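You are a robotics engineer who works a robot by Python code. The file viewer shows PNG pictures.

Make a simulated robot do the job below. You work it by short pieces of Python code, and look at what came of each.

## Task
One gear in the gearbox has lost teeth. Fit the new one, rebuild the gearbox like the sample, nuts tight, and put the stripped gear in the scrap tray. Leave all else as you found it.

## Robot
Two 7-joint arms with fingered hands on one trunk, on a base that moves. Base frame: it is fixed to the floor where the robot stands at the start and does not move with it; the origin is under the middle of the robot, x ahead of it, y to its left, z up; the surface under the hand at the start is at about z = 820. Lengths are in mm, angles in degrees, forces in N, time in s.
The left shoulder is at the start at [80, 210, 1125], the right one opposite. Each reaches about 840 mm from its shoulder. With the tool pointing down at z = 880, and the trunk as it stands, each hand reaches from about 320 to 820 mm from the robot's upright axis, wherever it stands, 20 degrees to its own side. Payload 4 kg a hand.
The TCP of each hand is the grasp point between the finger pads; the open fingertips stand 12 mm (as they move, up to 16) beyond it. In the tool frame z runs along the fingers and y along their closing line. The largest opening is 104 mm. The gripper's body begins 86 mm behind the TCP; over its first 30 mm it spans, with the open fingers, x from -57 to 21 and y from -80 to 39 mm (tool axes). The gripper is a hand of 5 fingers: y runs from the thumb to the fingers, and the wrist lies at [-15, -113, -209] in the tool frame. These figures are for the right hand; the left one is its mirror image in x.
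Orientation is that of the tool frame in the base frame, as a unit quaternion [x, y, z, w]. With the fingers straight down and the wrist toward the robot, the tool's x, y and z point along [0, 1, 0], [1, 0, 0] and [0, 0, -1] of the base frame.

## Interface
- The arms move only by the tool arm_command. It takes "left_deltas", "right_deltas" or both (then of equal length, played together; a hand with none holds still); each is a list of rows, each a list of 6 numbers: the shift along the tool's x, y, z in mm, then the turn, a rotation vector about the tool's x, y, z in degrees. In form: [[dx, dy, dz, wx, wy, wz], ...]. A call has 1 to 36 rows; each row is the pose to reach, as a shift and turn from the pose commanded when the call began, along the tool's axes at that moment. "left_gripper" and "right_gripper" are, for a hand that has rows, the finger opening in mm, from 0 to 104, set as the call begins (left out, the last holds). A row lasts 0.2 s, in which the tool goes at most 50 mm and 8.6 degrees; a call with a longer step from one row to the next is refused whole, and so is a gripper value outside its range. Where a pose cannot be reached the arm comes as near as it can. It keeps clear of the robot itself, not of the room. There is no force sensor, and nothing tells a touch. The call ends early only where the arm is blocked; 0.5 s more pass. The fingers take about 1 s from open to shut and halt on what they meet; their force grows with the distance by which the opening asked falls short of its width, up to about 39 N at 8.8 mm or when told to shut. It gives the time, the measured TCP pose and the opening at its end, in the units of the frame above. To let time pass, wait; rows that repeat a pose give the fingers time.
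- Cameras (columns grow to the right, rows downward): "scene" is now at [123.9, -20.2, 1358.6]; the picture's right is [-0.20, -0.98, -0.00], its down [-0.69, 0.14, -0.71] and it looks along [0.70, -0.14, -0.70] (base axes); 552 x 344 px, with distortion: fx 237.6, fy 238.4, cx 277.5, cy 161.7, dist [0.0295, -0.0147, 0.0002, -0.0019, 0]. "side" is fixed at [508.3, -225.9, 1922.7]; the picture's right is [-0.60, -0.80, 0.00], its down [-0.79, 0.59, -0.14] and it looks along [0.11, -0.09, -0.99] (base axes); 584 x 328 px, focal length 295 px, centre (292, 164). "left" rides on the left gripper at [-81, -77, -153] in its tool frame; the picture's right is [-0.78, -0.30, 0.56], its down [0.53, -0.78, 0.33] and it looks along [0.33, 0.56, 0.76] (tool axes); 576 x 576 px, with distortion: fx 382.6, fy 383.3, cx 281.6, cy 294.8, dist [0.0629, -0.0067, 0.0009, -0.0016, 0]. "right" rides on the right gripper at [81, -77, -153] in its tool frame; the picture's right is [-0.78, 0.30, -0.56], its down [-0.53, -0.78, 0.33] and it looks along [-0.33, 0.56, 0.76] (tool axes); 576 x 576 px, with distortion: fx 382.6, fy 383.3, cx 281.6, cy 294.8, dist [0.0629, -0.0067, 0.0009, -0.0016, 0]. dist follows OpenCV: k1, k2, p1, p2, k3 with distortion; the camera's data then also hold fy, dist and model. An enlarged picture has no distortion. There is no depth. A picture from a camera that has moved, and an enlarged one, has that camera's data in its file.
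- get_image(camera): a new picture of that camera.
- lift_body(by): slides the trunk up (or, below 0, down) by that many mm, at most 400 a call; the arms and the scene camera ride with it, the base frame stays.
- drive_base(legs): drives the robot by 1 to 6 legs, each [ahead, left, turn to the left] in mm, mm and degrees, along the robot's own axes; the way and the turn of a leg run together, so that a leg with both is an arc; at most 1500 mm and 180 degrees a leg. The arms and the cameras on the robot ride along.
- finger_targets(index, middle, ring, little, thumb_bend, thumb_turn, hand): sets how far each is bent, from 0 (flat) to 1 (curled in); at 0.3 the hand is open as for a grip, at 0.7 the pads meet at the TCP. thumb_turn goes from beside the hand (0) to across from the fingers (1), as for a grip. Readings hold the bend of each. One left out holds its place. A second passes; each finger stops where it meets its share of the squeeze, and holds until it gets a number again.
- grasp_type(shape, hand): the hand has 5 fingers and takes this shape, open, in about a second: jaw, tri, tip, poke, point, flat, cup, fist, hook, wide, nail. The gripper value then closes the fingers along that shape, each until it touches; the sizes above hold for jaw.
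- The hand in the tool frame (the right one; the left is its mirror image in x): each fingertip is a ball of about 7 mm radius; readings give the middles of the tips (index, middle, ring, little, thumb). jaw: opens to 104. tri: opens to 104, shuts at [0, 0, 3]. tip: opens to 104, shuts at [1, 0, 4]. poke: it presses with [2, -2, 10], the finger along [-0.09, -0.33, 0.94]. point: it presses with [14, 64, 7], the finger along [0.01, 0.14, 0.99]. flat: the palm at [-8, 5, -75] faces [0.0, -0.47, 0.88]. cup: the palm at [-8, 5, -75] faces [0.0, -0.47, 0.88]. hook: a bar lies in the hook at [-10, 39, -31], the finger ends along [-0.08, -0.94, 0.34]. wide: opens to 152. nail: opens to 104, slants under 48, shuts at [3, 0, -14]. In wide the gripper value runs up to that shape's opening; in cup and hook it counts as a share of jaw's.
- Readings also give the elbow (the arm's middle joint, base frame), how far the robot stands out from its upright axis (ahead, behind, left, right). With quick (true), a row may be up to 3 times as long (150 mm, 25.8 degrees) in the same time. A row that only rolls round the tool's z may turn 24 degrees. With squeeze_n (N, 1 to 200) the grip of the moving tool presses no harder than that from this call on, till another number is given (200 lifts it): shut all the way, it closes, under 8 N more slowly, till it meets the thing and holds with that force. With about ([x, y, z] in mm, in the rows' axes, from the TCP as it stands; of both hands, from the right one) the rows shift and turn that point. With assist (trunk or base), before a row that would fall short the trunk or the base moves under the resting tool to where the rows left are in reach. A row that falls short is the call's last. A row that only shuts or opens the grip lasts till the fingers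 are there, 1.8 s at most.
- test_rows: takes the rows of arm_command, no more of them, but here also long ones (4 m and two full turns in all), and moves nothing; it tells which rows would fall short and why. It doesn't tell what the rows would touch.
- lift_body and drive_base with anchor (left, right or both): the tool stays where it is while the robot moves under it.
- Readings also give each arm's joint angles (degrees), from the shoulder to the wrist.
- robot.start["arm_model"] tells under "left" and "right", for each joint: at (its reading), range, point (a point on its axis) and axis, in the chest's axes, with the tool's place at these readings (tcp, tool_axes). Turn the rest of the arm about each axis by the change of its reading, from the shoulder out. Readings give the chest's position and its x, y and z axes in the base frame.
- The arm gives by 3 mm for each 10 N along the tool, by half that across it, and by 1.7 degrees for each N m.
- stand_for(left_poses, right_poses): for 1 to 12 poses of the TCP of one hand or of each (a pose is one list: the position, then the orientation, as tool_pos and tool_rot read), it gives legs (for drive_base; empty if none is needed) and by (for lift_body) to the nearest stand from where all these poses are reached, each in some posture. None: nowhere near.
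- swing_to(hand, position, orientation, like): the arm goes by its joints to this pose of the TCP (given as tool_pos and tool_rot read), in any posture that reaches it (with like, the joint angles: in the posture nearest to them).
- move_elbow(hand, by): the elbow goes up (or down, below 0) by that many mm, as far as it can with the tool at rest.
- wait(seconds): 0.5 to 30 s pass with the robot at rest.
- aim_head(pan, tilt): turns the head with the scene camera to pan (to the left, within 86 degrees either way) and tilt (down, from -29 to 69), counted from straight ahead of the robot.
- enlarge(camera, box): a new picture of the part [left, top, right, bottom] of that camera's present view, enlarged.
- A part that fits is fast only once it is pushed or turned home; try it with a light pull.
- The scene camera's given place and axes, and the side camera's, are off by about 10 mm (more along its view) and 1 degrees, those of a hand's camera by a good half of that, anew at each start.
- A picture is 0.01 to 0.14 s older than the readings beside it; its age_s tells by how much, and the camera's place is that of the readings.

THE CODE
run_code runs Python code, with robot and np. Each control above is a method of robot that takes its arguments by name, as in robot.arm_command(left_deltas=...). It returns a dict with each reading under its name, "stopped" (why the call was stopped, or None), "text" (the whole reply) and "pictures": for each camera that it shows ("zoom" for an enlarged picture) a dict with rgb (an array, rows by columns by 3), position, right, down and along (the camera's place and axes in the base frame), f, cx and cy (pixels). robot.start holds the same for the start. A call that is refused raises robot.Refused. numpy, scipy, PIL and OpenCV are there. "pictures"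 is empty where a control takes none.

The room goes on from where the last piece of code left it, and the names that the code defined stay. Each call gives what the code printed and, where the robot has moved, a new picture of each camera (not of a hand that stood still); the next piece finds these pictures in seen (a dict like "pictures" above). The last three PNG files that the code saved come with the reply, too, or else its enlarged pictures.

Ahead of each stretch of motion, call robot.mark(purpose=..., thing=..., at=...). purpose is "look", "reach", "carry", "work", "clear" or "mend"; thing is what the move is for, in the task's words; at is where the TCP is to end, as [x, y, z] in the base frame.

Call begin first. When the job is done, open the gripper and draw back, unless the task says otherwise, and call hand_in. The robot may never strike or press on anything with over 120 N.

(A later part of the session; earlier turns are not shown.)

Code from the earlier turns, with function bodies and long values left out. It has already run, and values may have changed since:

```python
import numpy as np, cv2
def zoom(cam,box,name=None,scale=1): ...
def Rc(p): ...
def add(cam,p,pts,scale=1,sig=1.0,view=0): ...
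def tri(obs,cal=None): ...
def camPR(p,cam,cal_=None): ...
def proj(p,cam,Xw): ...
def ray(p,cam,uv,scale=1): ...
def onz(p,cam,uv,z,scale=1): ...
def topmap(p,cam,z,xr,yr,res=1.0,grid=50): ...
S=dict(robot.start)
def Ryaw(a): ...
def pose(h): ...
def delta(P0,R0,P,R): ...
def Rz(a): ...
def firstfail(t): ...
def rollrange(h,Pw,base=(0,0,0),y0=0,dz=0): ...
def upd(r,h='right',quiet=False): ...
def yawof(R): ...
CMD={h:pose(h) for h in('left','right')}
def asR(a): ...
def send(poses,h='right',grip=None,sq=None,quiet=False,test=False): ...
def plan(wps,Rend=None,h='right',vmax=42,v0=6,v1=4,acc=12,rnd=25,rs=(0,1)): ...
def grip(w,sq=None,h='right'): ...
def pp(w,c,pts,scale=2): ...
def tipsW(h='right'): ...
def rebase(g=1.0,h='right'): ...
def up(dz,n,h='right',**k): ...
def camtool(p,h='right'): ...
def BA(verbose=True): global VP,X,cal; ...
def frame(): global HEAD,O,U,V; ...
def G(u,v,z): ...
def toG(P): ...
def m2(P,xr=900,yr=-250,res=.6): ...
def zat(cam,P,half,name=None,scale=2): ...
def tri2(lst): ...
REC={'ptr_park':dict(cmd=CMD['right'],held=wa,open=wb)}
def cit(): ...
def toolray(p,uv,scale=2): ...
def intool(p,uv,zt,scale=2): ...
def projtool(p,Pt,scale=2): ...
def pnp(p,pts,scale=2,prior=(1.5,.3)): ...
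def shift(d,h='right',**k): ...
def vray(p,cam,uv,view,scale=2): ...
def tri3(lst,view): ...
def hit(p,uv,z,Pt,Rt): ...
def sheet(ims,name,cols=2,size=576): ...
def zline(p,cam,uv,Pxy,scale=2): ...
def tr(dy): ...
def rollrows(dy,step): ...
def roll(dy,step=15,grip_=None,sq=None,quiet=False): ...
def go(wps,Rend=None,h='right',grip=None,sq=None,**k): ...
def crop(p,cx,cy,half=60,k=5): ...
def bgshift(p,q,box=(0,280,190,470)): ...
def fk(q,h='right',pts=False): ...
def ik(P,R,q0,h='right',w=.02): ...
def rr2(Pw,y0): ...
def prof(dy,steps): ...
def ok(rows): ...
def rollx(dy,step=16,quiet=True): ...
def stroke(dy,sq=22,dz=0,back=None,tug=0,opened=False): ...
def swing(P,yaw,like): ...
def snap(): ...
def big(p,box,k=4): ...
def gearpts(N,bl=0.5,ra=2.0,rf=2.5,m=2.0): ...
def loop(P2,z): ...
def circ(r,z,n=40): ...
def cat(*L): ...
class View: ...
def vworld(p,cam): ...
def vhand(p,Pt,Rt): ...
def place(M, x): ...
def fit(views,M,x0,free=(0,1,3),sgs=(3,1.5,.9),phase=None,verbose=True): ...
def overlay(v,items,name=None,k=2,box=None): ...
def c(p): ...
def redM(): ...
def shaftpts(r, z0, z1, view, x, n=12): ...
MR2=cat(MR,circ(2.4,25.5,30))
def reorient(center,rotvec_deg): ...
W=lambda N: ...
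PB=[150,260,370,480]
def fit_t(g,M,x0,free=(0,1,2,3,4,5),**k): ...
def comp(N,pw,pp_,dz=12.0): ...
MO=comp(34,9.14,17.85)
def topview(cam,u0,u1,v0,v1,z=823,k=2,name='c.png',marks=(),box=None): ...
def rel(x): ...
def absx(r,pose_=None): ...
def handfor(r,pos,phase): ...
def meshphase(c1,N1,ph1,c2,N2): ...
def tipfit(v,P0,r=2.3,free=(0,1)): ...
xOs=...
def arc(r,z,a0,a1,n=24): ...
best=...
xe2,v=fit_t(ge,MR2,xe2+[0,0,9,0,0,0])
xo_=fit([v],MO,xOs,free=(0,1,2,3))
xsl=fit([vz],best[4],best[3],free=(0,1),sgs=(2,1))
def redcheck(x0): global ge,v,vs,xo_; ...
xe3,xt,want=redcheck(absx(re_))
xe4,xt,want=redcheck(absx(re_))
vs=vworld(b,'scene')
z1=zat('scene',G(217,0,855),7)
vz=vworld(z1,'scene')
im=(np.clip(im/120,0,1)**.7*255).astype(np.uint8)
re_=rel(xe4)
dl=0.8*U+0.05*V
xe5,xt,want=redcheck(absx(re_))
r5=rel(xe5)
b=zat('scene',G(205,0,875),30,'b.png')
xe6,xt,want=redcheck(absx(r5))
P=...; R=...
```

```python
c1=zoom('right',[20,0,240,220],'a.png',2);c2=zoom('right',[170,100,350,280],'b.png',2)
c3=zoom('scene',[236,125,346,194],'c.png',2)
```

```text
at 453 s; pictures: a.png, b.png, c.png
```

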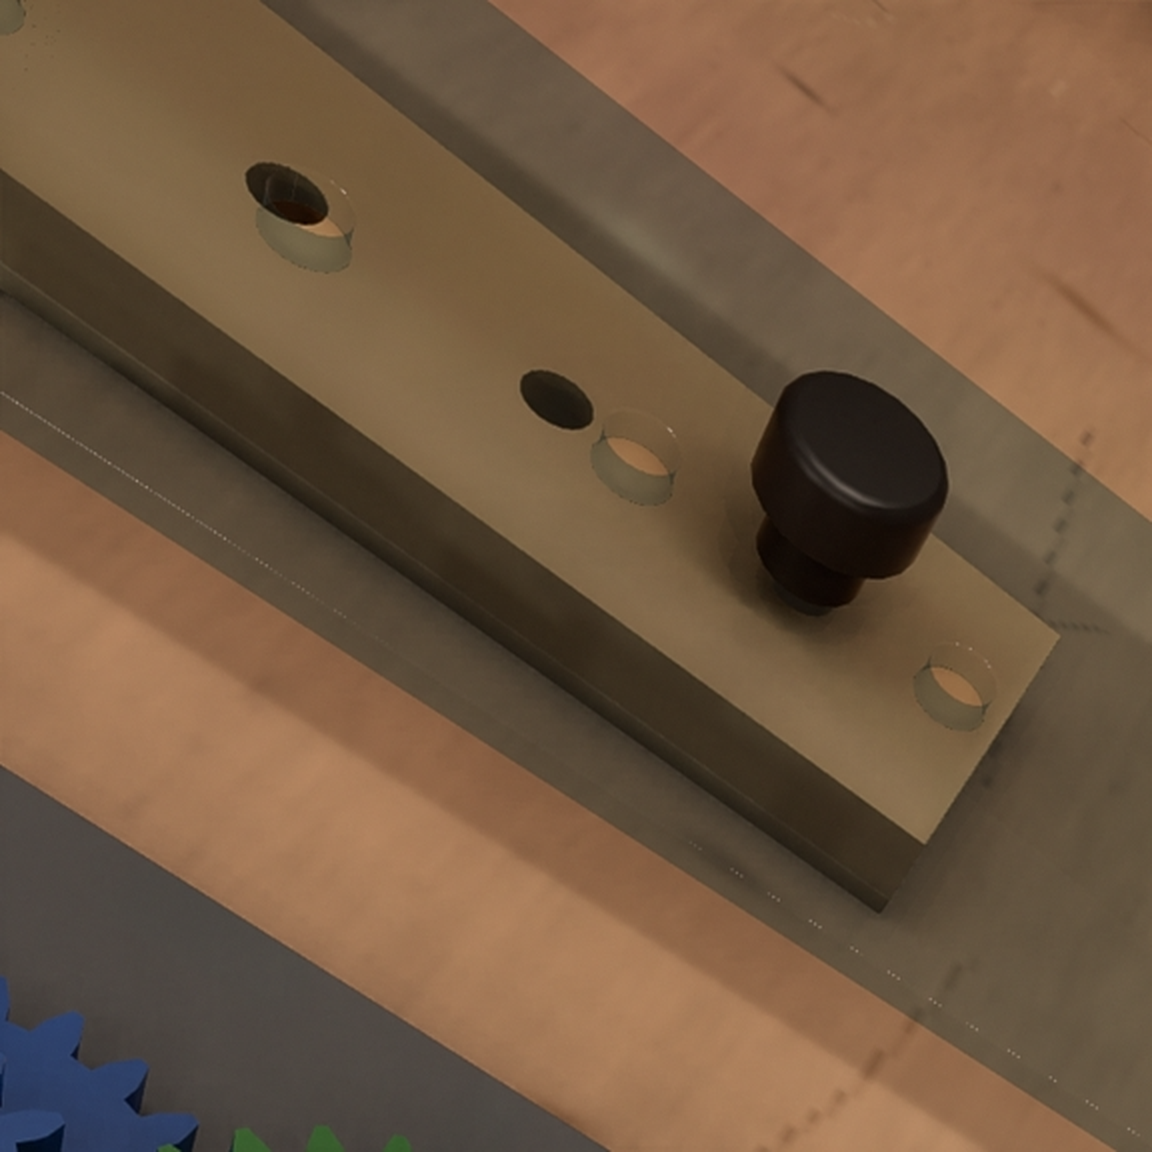

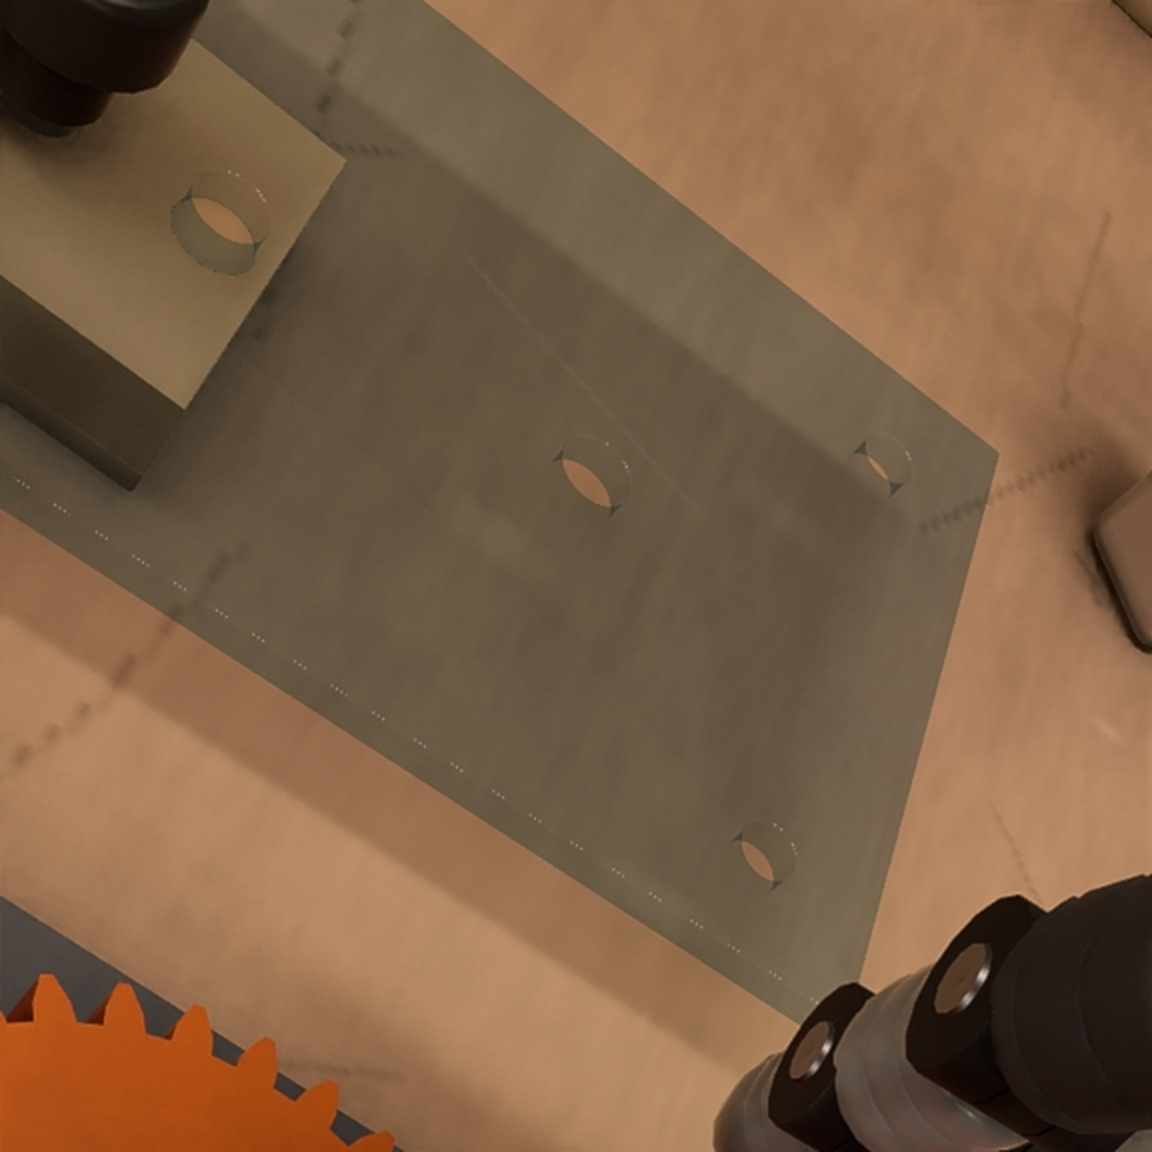

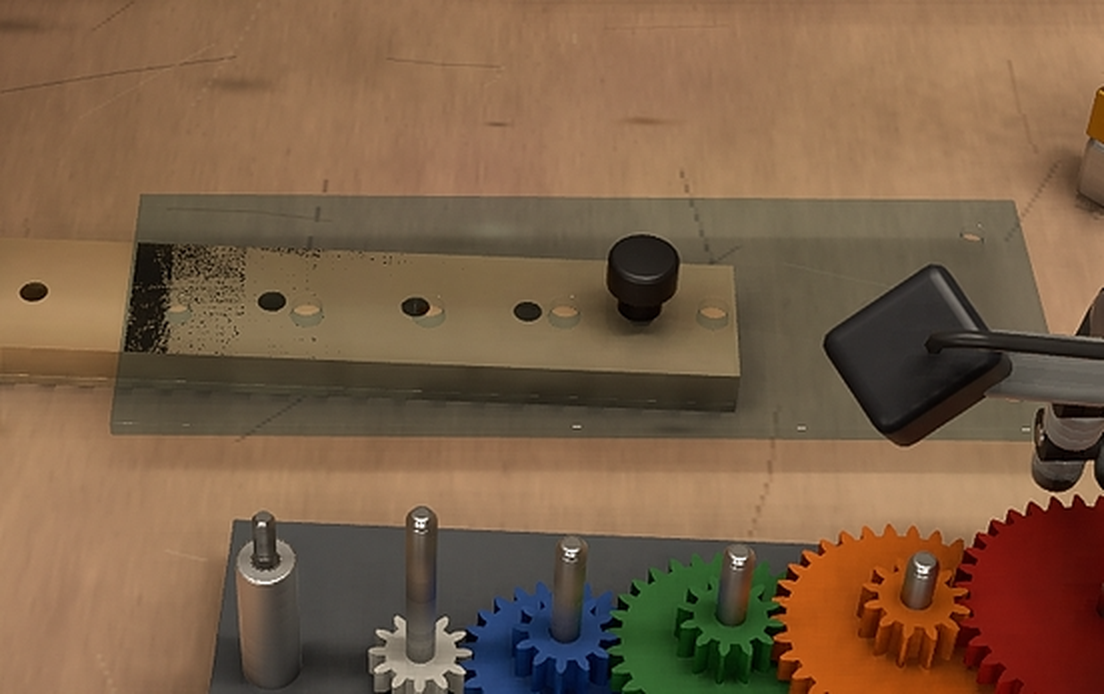

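```python
UK=142.0
HOLES=dict(L=(0,0),I=(39.8,0),B=(77.8,0),G=(119.8,0),O=(165.8,0),R=(215.8,0),F=(251.2,36),N=(251.2,-36))
def cpt(u,v,z): return (u-UK)*U+v*V+np.array([0,0,z])
def cline(a,b,n=40):
    a,b=cpt(*a),cpt(*b);t=np.linspace(.03,.97,n)[:,None];return a+t*(b-a),np.tile((b-a)/np.linalg.norm(b-a),(n,1))
def chole(k,r,z,n=24):
    c=circ(r,z,n);return c[0]+cpt(*HOLES[k],0),c[1]
Pt,Rt=CMD['right'];Pc=Pt+[0,-.8,0]+(xOs[:3]-xo_[:3])
va,vb,vc=vhand(c1,Pc,Rt),vhand(c2,Pc,Rt),vworld(c3,'scene')
# points picked by hand: lens centres of the holes (mid thickness)
for nm,vv,g_,uv in(('B',va,c1,(306,218)),('G',va,c1,(636,457)),('O',va,c1,(955,686)),('O',vb,c2,(221,222)),('R',vb,c2,(587,483)),('F',vb,c2,(878,469)),('N',vb,c2,(757,862))):
    print(nm,toG(Pc+Rt@intool(g_,uv,0)*0+ (lambda t,d:(Pc+Rt@t)+(Rt@d)*(840.5-(Pc+Rt@t)[2])/(Rt@d)[2])(*toolray(g_,uv,2))-Pc))
for nm,uv in(('L',(176,307)),('I',(307,312)),('B',(429,312)),('G',(565,312)),('O',(712,313)),('F',(972,237))): print(nm,toG(onz(c3,'scene',uv,840.5,2)))
print('corners',[toG(onz(c3,'scene',uv,z,2)) for uv,z in(((140,194),843),((1013,200),843),((111,434),838))])
x0=np.r_[G(98,146.5,838),2.3,0,0]
MC=cat(cline((-16,52,5),(267,52,5)),cline((-16,-52,0),(267,-52,0)),*[chole(k,5,0) for k in 'IBGO'])
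xc=fit([vc],MC,x0,free=(0,1,3),sgs=(3,1.5,.9))
for r in(4.4,4.6,4.8,5.0,5.2,5.4):
    M=cat(*[chole(k,r,0) for k in 'BGO']);x=fit([va],M,xc,free=(0,1,3),sgs=(2,1),verbose=False);print(r,va.score(*place(M,x),1),toG(x[:3]),x[3])
M=cat(*[chole(k,5 if k not in 'LFN' else 4,z) for k in HOLES for z in(0,5)],circ(10,26),circ(11,24.5),circ(11,14.5),cline((-16,52,5),(267,52,5)),cline((-16,-52,0),(267,-52,0)),cline((267,-52,5),(267,52,5)),cline((-16,-52,5),(-16,52,5)))
overlay(va,[place(M,x)[0]],'a.png');overlay(vb,[place(M,x)[0]],'b.png');overlay(vc,[place(M,xc)[0]],'c.png')
```

```text
B [ 35.36 139.45 840.5 ]
G [ 77.15 141.1  840.5 ]
O [122.68 143.23 840.5 ]
O [122.77 143.08 840.5 ]
R [172.4  145.63 840.5 ]
F [206.21 182.61 840.5 ]
N [209.68 111.4  840.5 ]
L [-43.37 137.21 840.5 ]
I [ -2.69 137.24 840.5 ]
B [ 34.94 139.36 840.5 ]
G [ 76.9  141.72 840.5 ]
O [122.25 143.82 840.5 ]
F [206.44 183.99 840.5 ]
corners [array([-61.21, 187.07, 843.  ]), array([220.96, 200.04, 843.  ]), array([-56.13,  84.4 , 838.  ])]
fit G [ 98.72 143.05 838.  ] phase 2.63 tilt [0. 0.] score 1.584
4.4 0.8977070753927965 [ 98.6  142.63 838.  ] 3.2832124085866257
4.6 0.9749287650457563 [ 99.63 142.13 838.  ] 3.0471529383935536
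4.8 1.129324277706855 [ 99.44 142.26 838.  ] 2.6600061367660053
5.0 1.2538240680960264 [ 99.45 142.21 838.  ] 2.503231949331411
5.2 1.1990699552531843 [ 99.41 142.15 838.  ] 2.369096525806259
5.4 1.027566237528693 [ 99.41 142.2  838.  ] 2.206418972332641
at 453 s; pictures: a.png, b.png, c.png
```

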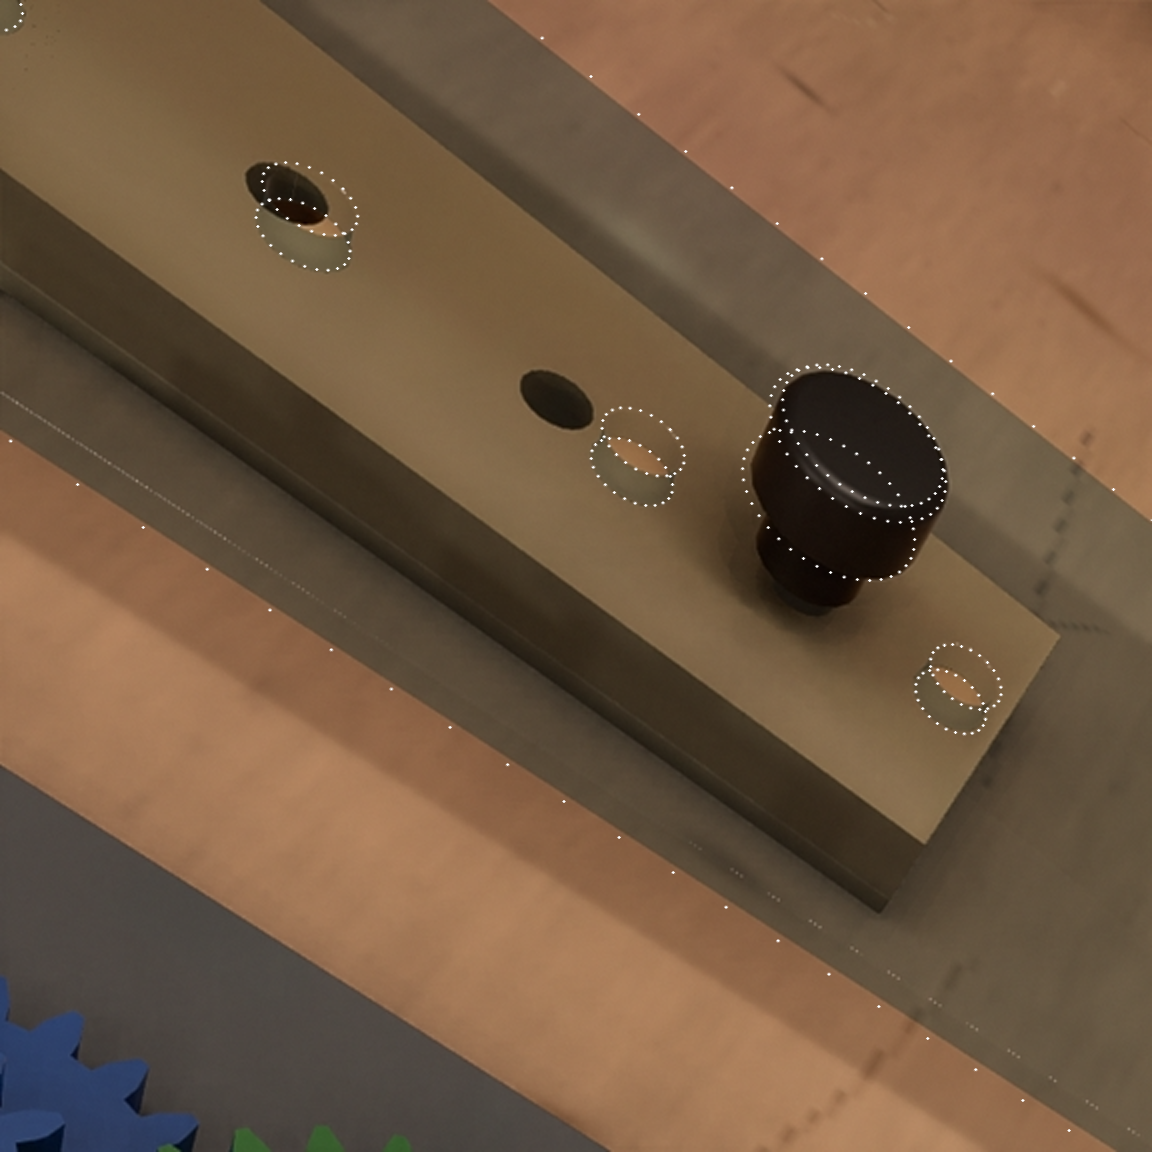

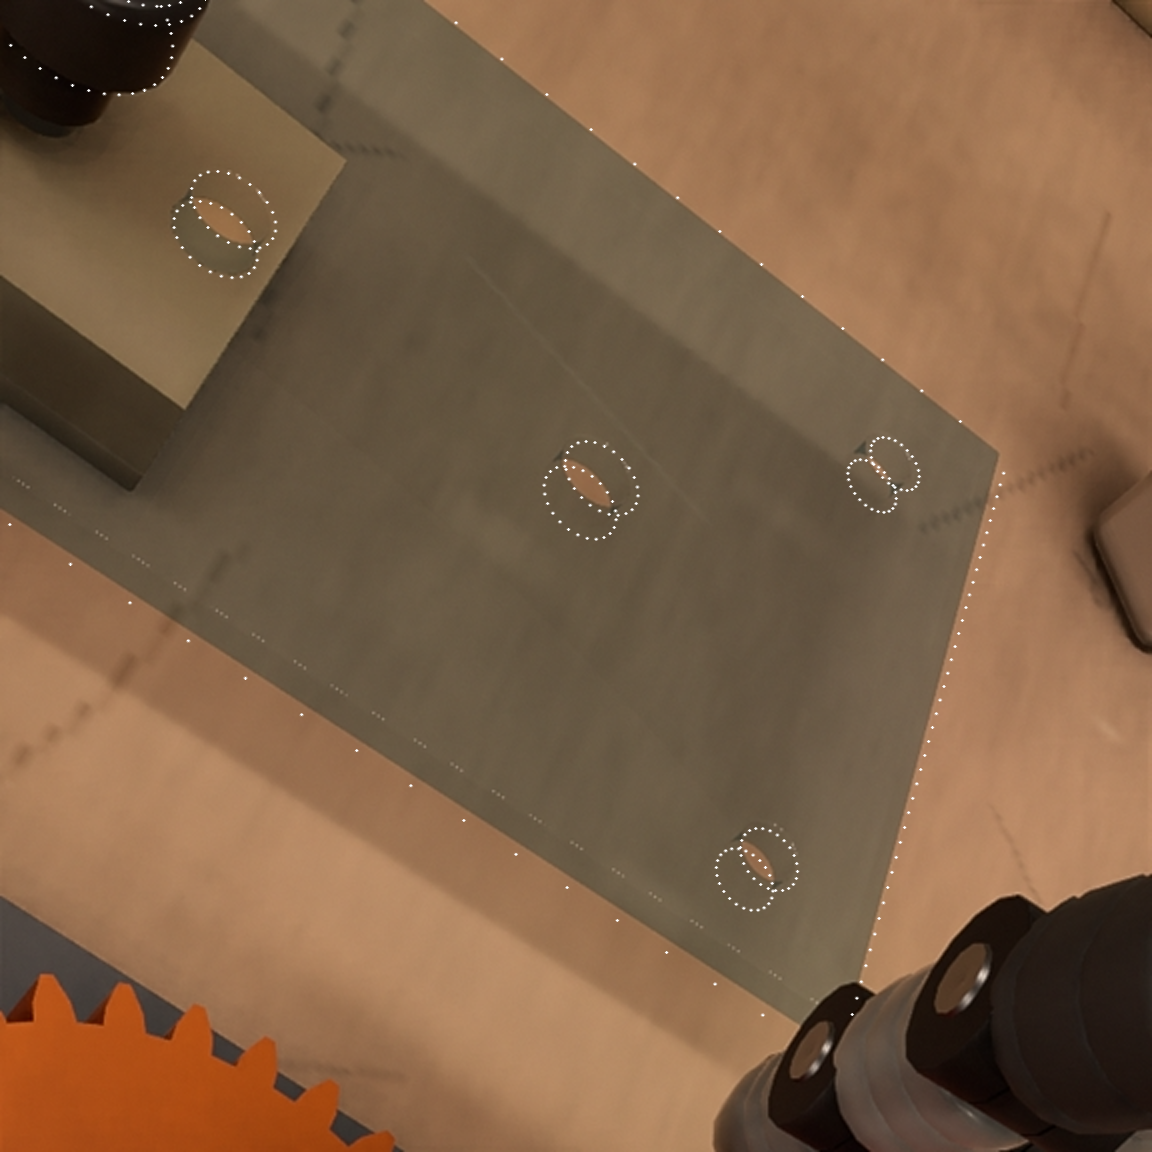

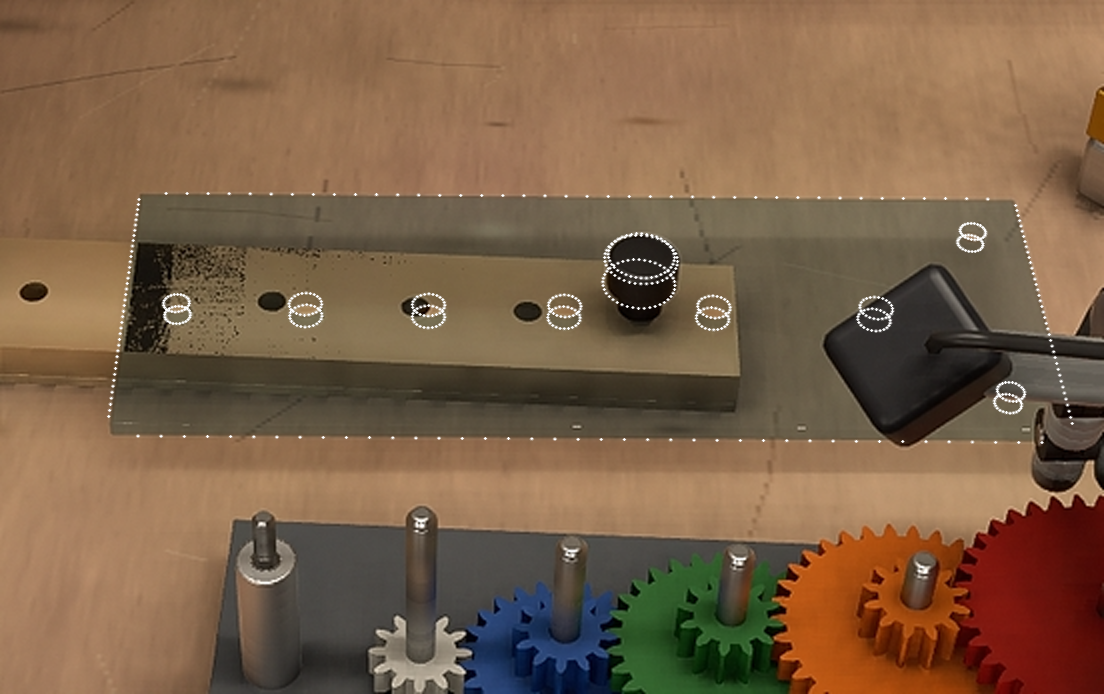

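```python
P,R=CMD['right']
YC=HEAD+90+2.6
kn=G(99.8,142.6,886)+[0,0.8,0]-Ryaw(YC)@np.array([0.3,1.4,0])
go([[P[0],P[1],918]],Ryaw(yawof(R)),v0=6,v1=18,acc=10)
robot.mark(purpose='reach',thing='cover (by its knob)',at=[float(x) for x in kn-[0,0,25]])
go([[P[0]+10,P[1]+5,930],[kn[0],kn[1],925],kn],YC,grip=40,v0=14,acc=10,rnd=22,rs=(.03,.88))
print(S['right_elbow'],S['right_joint angles'],S['chest position'])
ge=zoom('right',PB,'a.png',2)
REC['train']=zoom('scene',[255,165,375,240],'b.png',2)
REC['train1']=zoom('scene',[258,170,318,208]);REC['train2']=zoom('scene',[308,166,368,204],'c.png',2)
```

```text
t=453.8 stop: None P [ 593.1 -243.1  918.4] yaw -15.1 err [ 2.11 -0.64  0.4 ] [-0.16  0.02  0.01] w 95.1
t=457.3 stop: None P [ 762.3 -166.1  885.2] yaw 78.4 err [ 1.8  -1.05 -0.8 ] [0.02 0.23 0.06] w 40.4
[455.9, -317.0, 1050.3] [24.1, 79.5, -59.6, 32.4, 94.2, -86.2, -73.9] [120.1, 31.2, 1117.3]
at 457 s; pictures: scene, right, side, a.png, b.png, c.png
```

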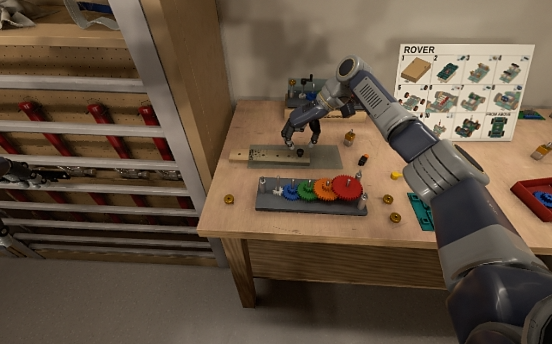

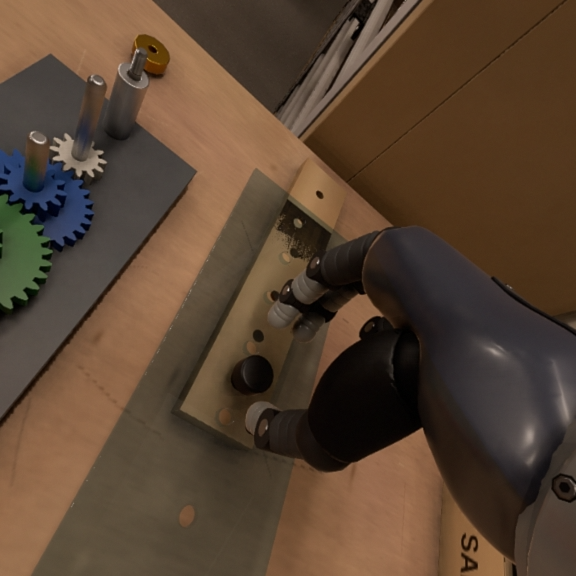

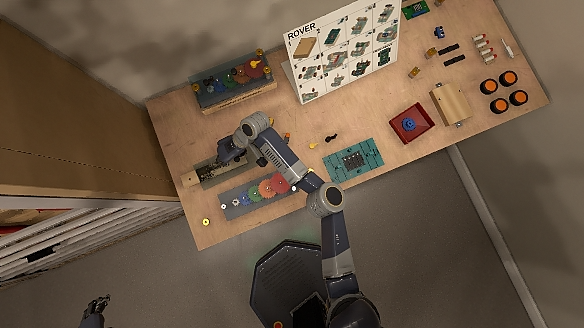

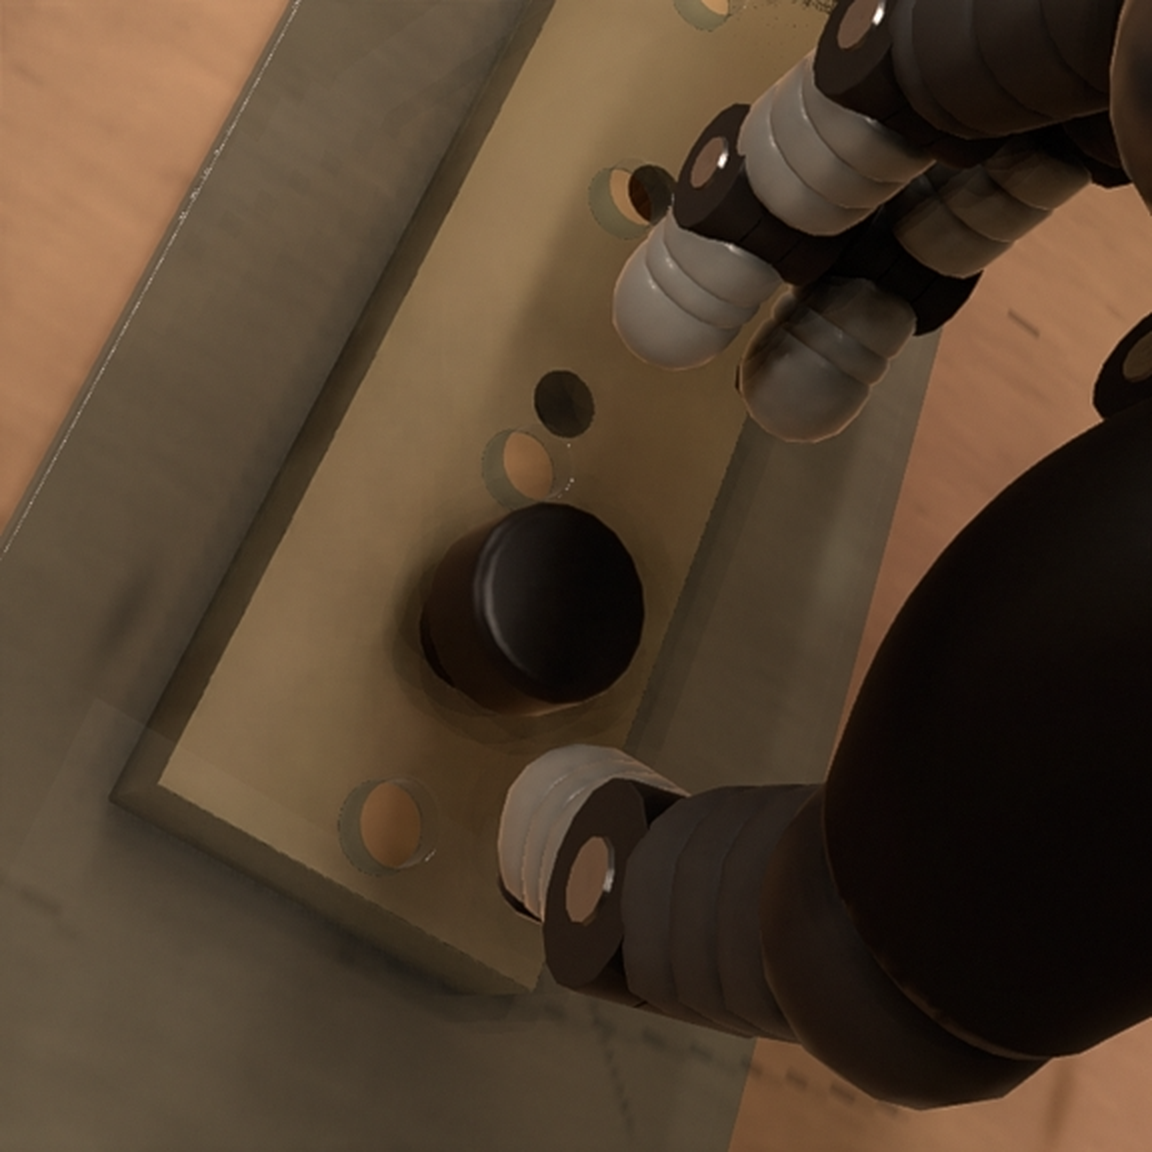

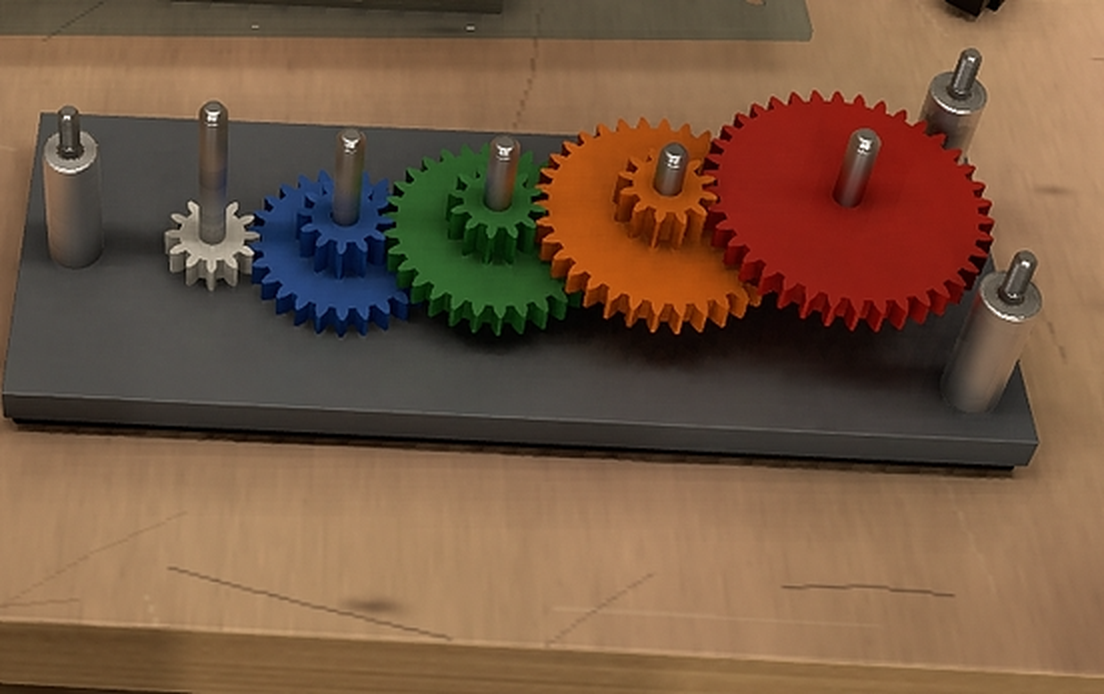

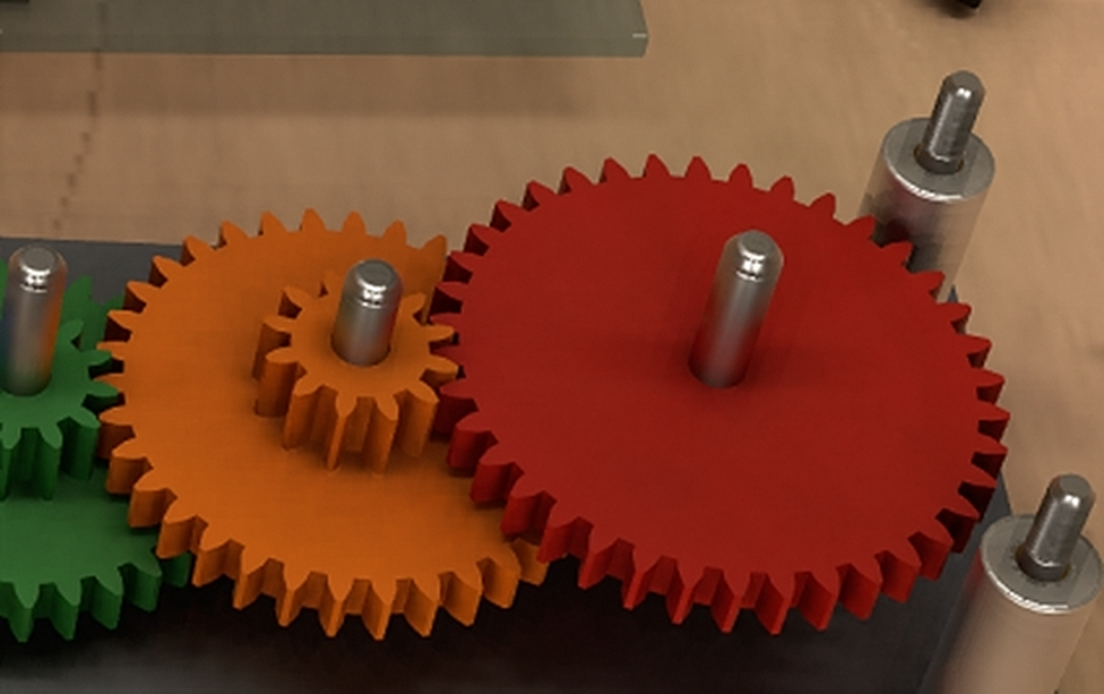

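```python
UK=142.8
gw=zoom('right',[30,150,456,576])
Pt,Rt=CMD['right'];vw=vhand(gw,Pt+[0,-.8,0],Rt);vp=vhand(ge,Pt+[0,-.8,0],Rt)
x=np.r_[G(99.8,142.6,838),2.6,0,0]
for th in(4,4.5,5):
  M=cat(*[chole(k,5,z) for k in 'GO' for z in(0,th)],chole('R',5,0),chole('I',5,0))
  xx=fit([vw],M,x,free=(0,1,2,3),sgs=(2,1));print(th,vw.score(*place(M,xx),1))
TH=4.0
def coverM(keys='LIBGORFN',edges=True,knob=False):
    L=[chole(k,5 if k not in 'LFN' else 4,z) for k in keys for z in(0,TH)]
    if edges: L+=[cline((-15.3,51,TH),(266.5,51,TH)),cline((-15.3,-51,0),(266.5,-51,0)),cline((-15.3,-51,TH),(266.5,-51,TH)),cline((266.5,-51,TH),(266.5,51,TH),20),cline((-15.3,-51,TH),(-15.3,51,TH),20)]
    if knob: L+=[circ(10.8,24.3),circ(10.8,14.5)]
    return cat(*L)
xx=fit([vw],coverM('IGOR'),xx,free=(0,1,2,3),sgs=(2,1))
print('tool',rel(xx)[0])
overlay(vw,[place(coverM(knob=True),xx)[0]],'a.png');overlay(vp,[place(coverM(knob=True),xx)[0]],'b.png')
v1=vworld(REC['train1'],'scene');v2=vworld(REC['train2'],'scene')
def tipM(view,P0,r):
    x0=np.r_[P0,0,0,0];sp=shaftpts(r,-12,-3,view,x0,8)
    d=P0-view.P;a=np.degrees(np.arctan2(d[1],d[0]))
    return cat((sp[0]-P0,sp[1]),arc(r-.35,-1.6,a-55,a+55,10),circ(r-1.7,0,12)),x0
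TIP={};ov={0:[],1:[]}
for k,z,i in(('L',898.3,0),('I',903,0),('B',894.5,0),('G',894.5,0),('O',894.5,1),('R',902.4,1),('F',898.3,1),('N',898.3,1)):
    vv=(v1,v2)[i];M,x0=tipM(vv,G(*HOLES[k],z),3 if k in 'LFN' else 4)
    y=fit([vv],M,x0,free=(0,1),sgs=(2,1),verbose=False);TIP[k]=y[:3];ov[i].append(place(M,y)[0]);print(k,toG(y[:3])[:2]-HOLES[k])
sheet([overlay(v1,ov[0]),overlay(v2,ov[1])],'c.png',1,1104)
```

```text
fit G [ 99.84 142.63 837.22] phase 2.90 tilt [0. 0.] score 1.113
4 1.1125436921755507
fit G [ 99.88 142.61 837.09] phase 2.89 tilt [0. 0.] score 1.141
4.5 1.140514809190365
fit G [100.01 142.59 837.36] phase 2.86 tilt [0. 0.] score 1.163
5 1.1631478544238822
fit G [101.39 141.14 840.39] phase 2.90 tilt [0. 0.] score 1.085
tool [ 1.83 -0.12 45.61]
L [-0.4   1.71]
I [-0.    0.47]
B [-0.33 -3.53]
G [ 0.04 -0.35]
O [-0.17 -0.25]
R [0.09 0.99]
F [0.79 1.68]
N [0.86 1.35]
at 457 s; pictures: a.png, b.png, c.png
```

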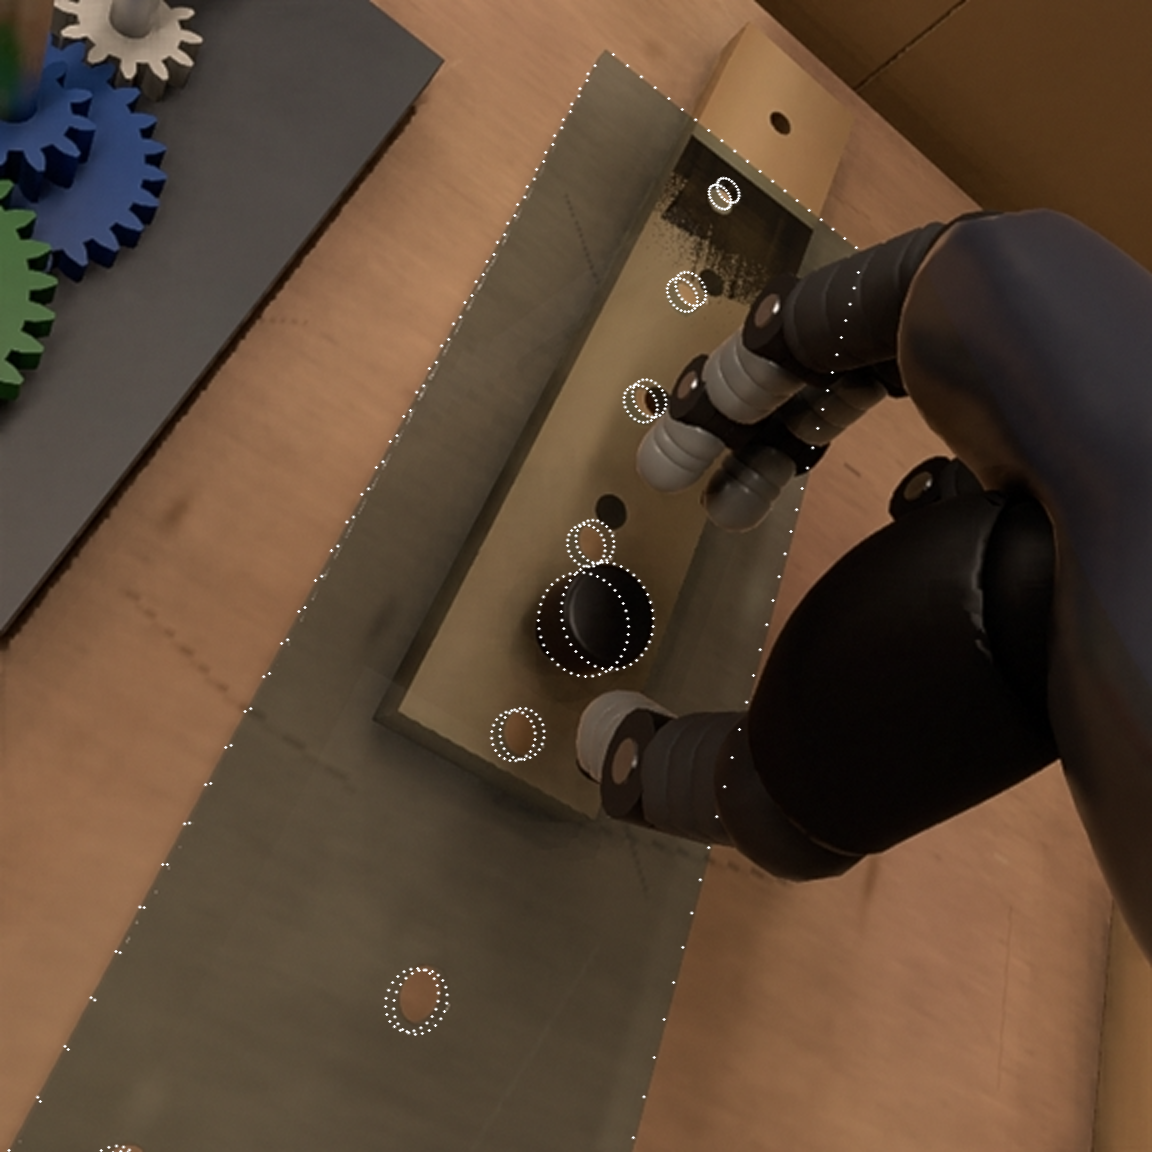

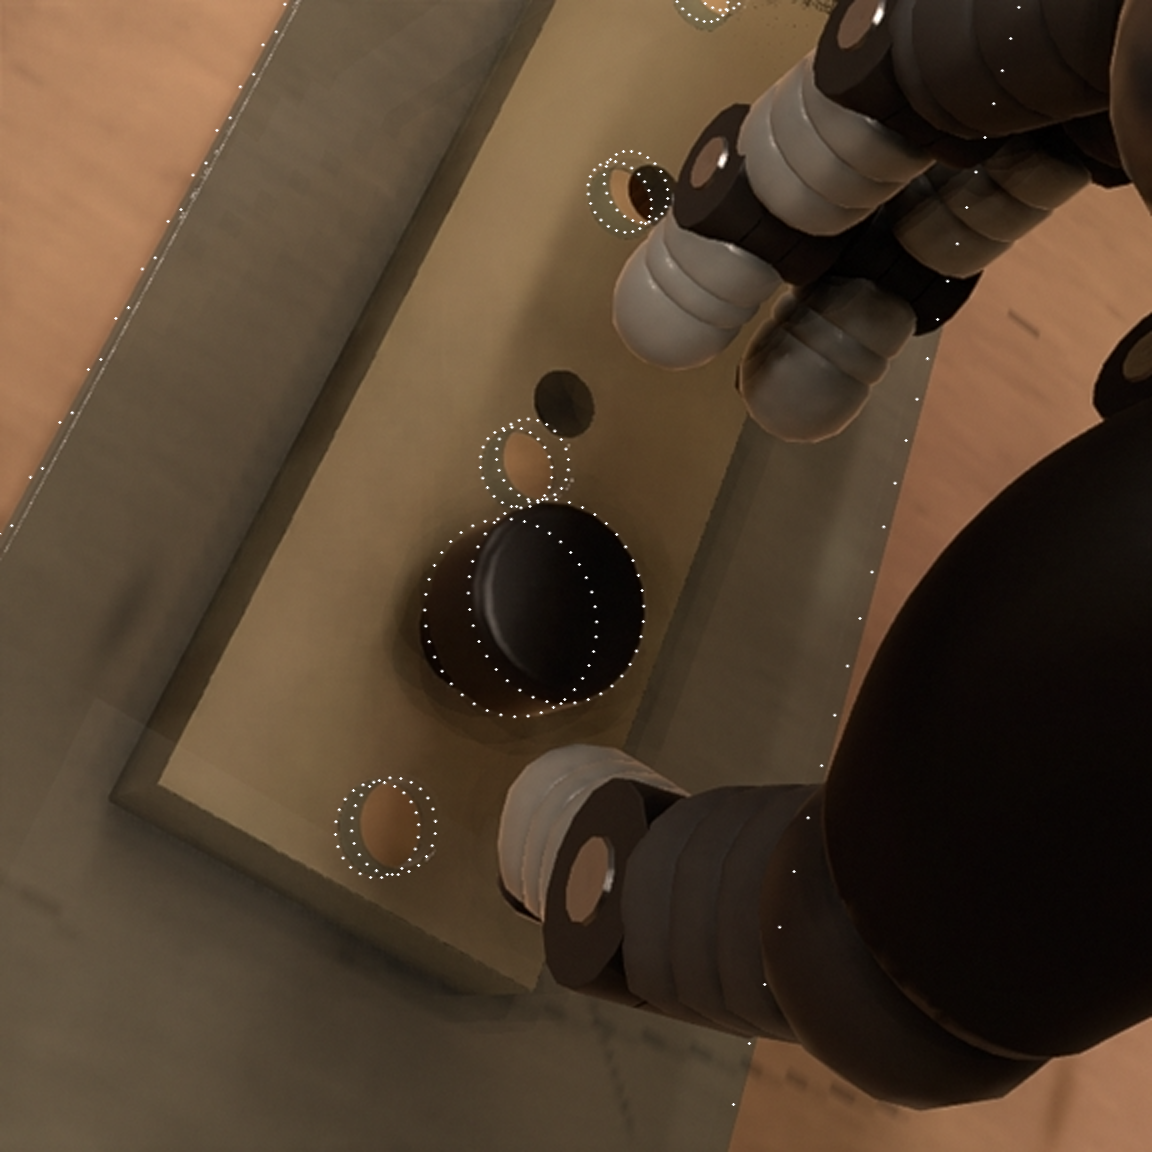

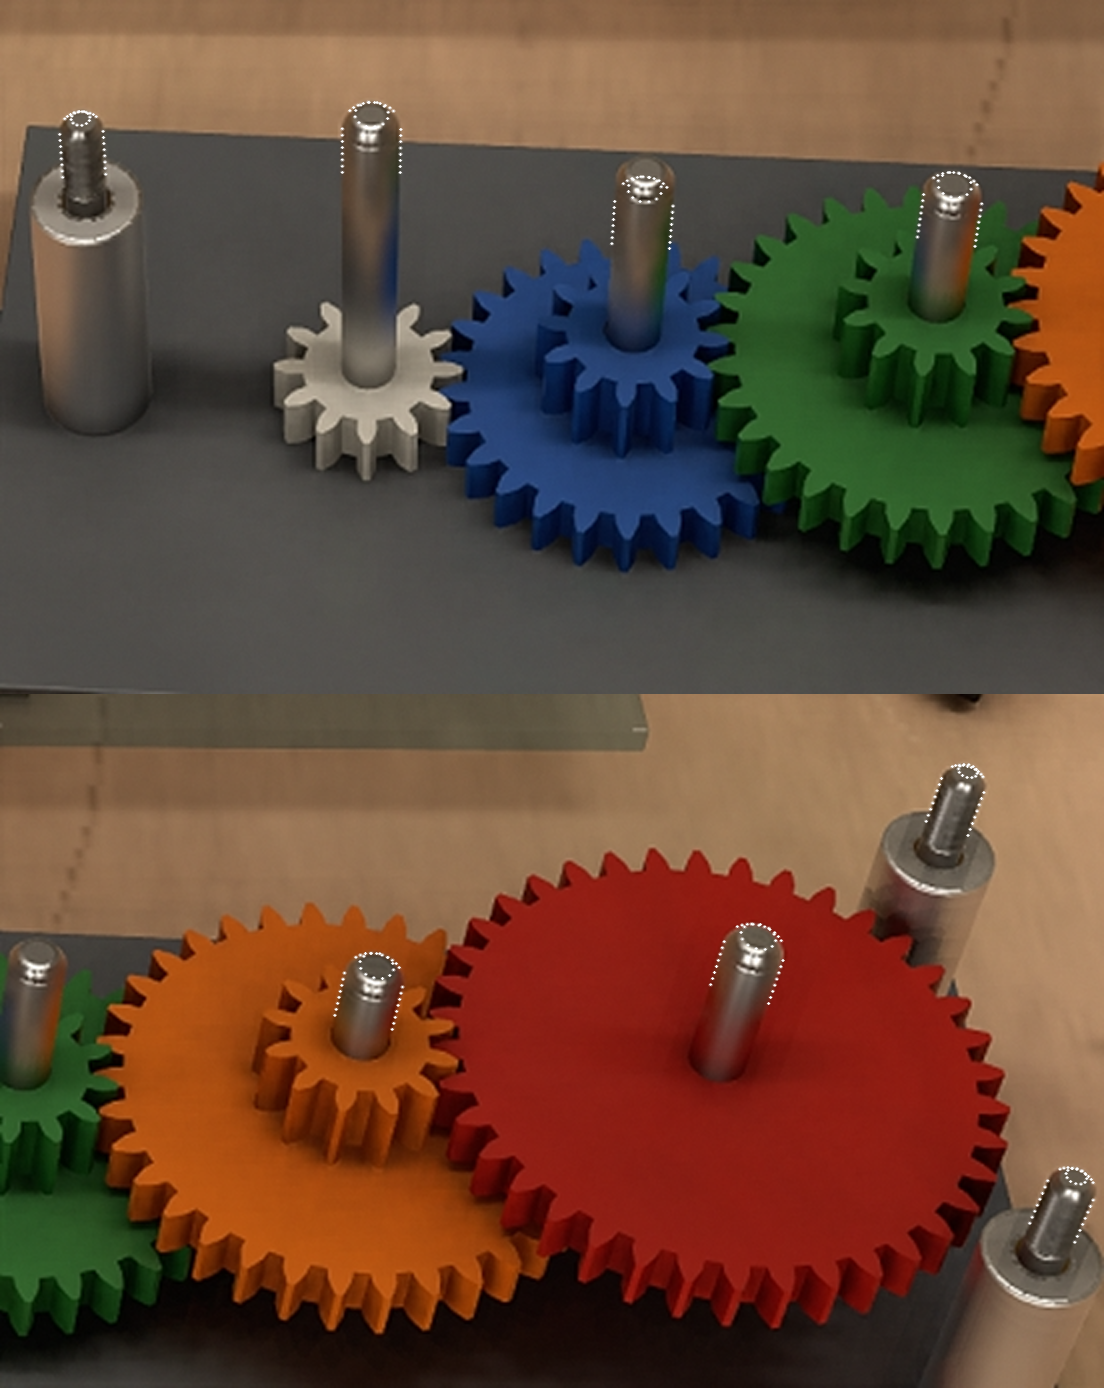

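```python
TH=5.0
Mh=cat(*[chole(k,5,z) for k in 'GO' for z in(0,TH)],chole('R',5,0),chole('R',5,TH),chole('I',5,0),chole('I',5,TH),chole('B',5,0))
xx=fit([vw,vp],Mh,np.r_[G(100,142.6,837.4),2.86,0,0],free=(0,1,2,3),sgs=(2,1))
def scan(view,x,f,rng):
    s=[view.score(*place(f(a),x),.8) for a in rng];return round(rng[int(np.argmax(s))],2),round(max(s),2)
WN=scan(vw,xx,lambda a:cline((-10,-a,0),(250,-a,0),80),np.arange(49,54,.1));WF=scan(vw,xx,lambda a:cline((90,a,TH),(250,a,TH),80),np.arange(49,54,.1))
UL=scan(vw,xx,lambda a:cline((a,-45,TH),(a,40,TH),40),np.arange(-19,-12,.1));print(WN,WF,UL)
P,R=CMD['right']
kt=rel(xx)[0];print(kt)
tgt=P+R@np.array([kt[0]-0.3,kt[1]-1.5,0]);tgt[2]=xx[2]+26-2.5
go([tgt],None,v0=5,v1=3,acc=6)
grip(0,20)
CB=[30,150,456,576]
g1=zoom('right',CB);x1,v=fit_t(g1,Mh,xx,free=(0,1,2,3),sgs=(2,1))
P,R=CMD['right']
robot.mark(purpose='carry',thing='cover',at=[float(x) for x in G(142.8,0,906)])
send([(P+[0,0,d],R) for d in(2,6,13,22)])
g2=zoom('right',CB,'a.png',2)
b=zoom('scene',[236,115,356,190],'b.png',2)
```

```text
fit G [ 99.74 142.75 836.78] phase 2.71 tilt [0. 0.] score 1.940
(np.float64(52.0), np.float64(1.72)) (np.float64(52.0), np.float64(1.15)) (np.float64(-16.6), np.float64(1.86))
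[ 0.15  1.45 49.22]
t=458.3 stop: None P [ 762.1 -167.2  860.3] yaw 78.2 err [ 1.46 -2.07  0.02] [-0.1   0.13 -0.17] w 40.4
t=459.8 stop: None P [ 762.1 -167.1  860.7] yaw 78.2 err [ 1.46 -1.97  0.42] [-0.1   0.13 -0.17] w 14.6
 tips [8.8, 12.0, 3.2] [-9.5, 11.9, 3.8] [0.9, -16.9, 3.4]
fit G [100.9  142.58 836.24] phase 3.16 tilt [0. 0.] score 1.182
   tool [ 0.52  0.35 24.04]
t=461.1 stop: None P [ 761.7 -165.5  882.2] yaw 78.2 err [ 1.06 -0.37 -0.08] [-0.1   0.13 -0.17] w 11.6
at 461 s; pictures: scene, right, side, a.png, b.png
```

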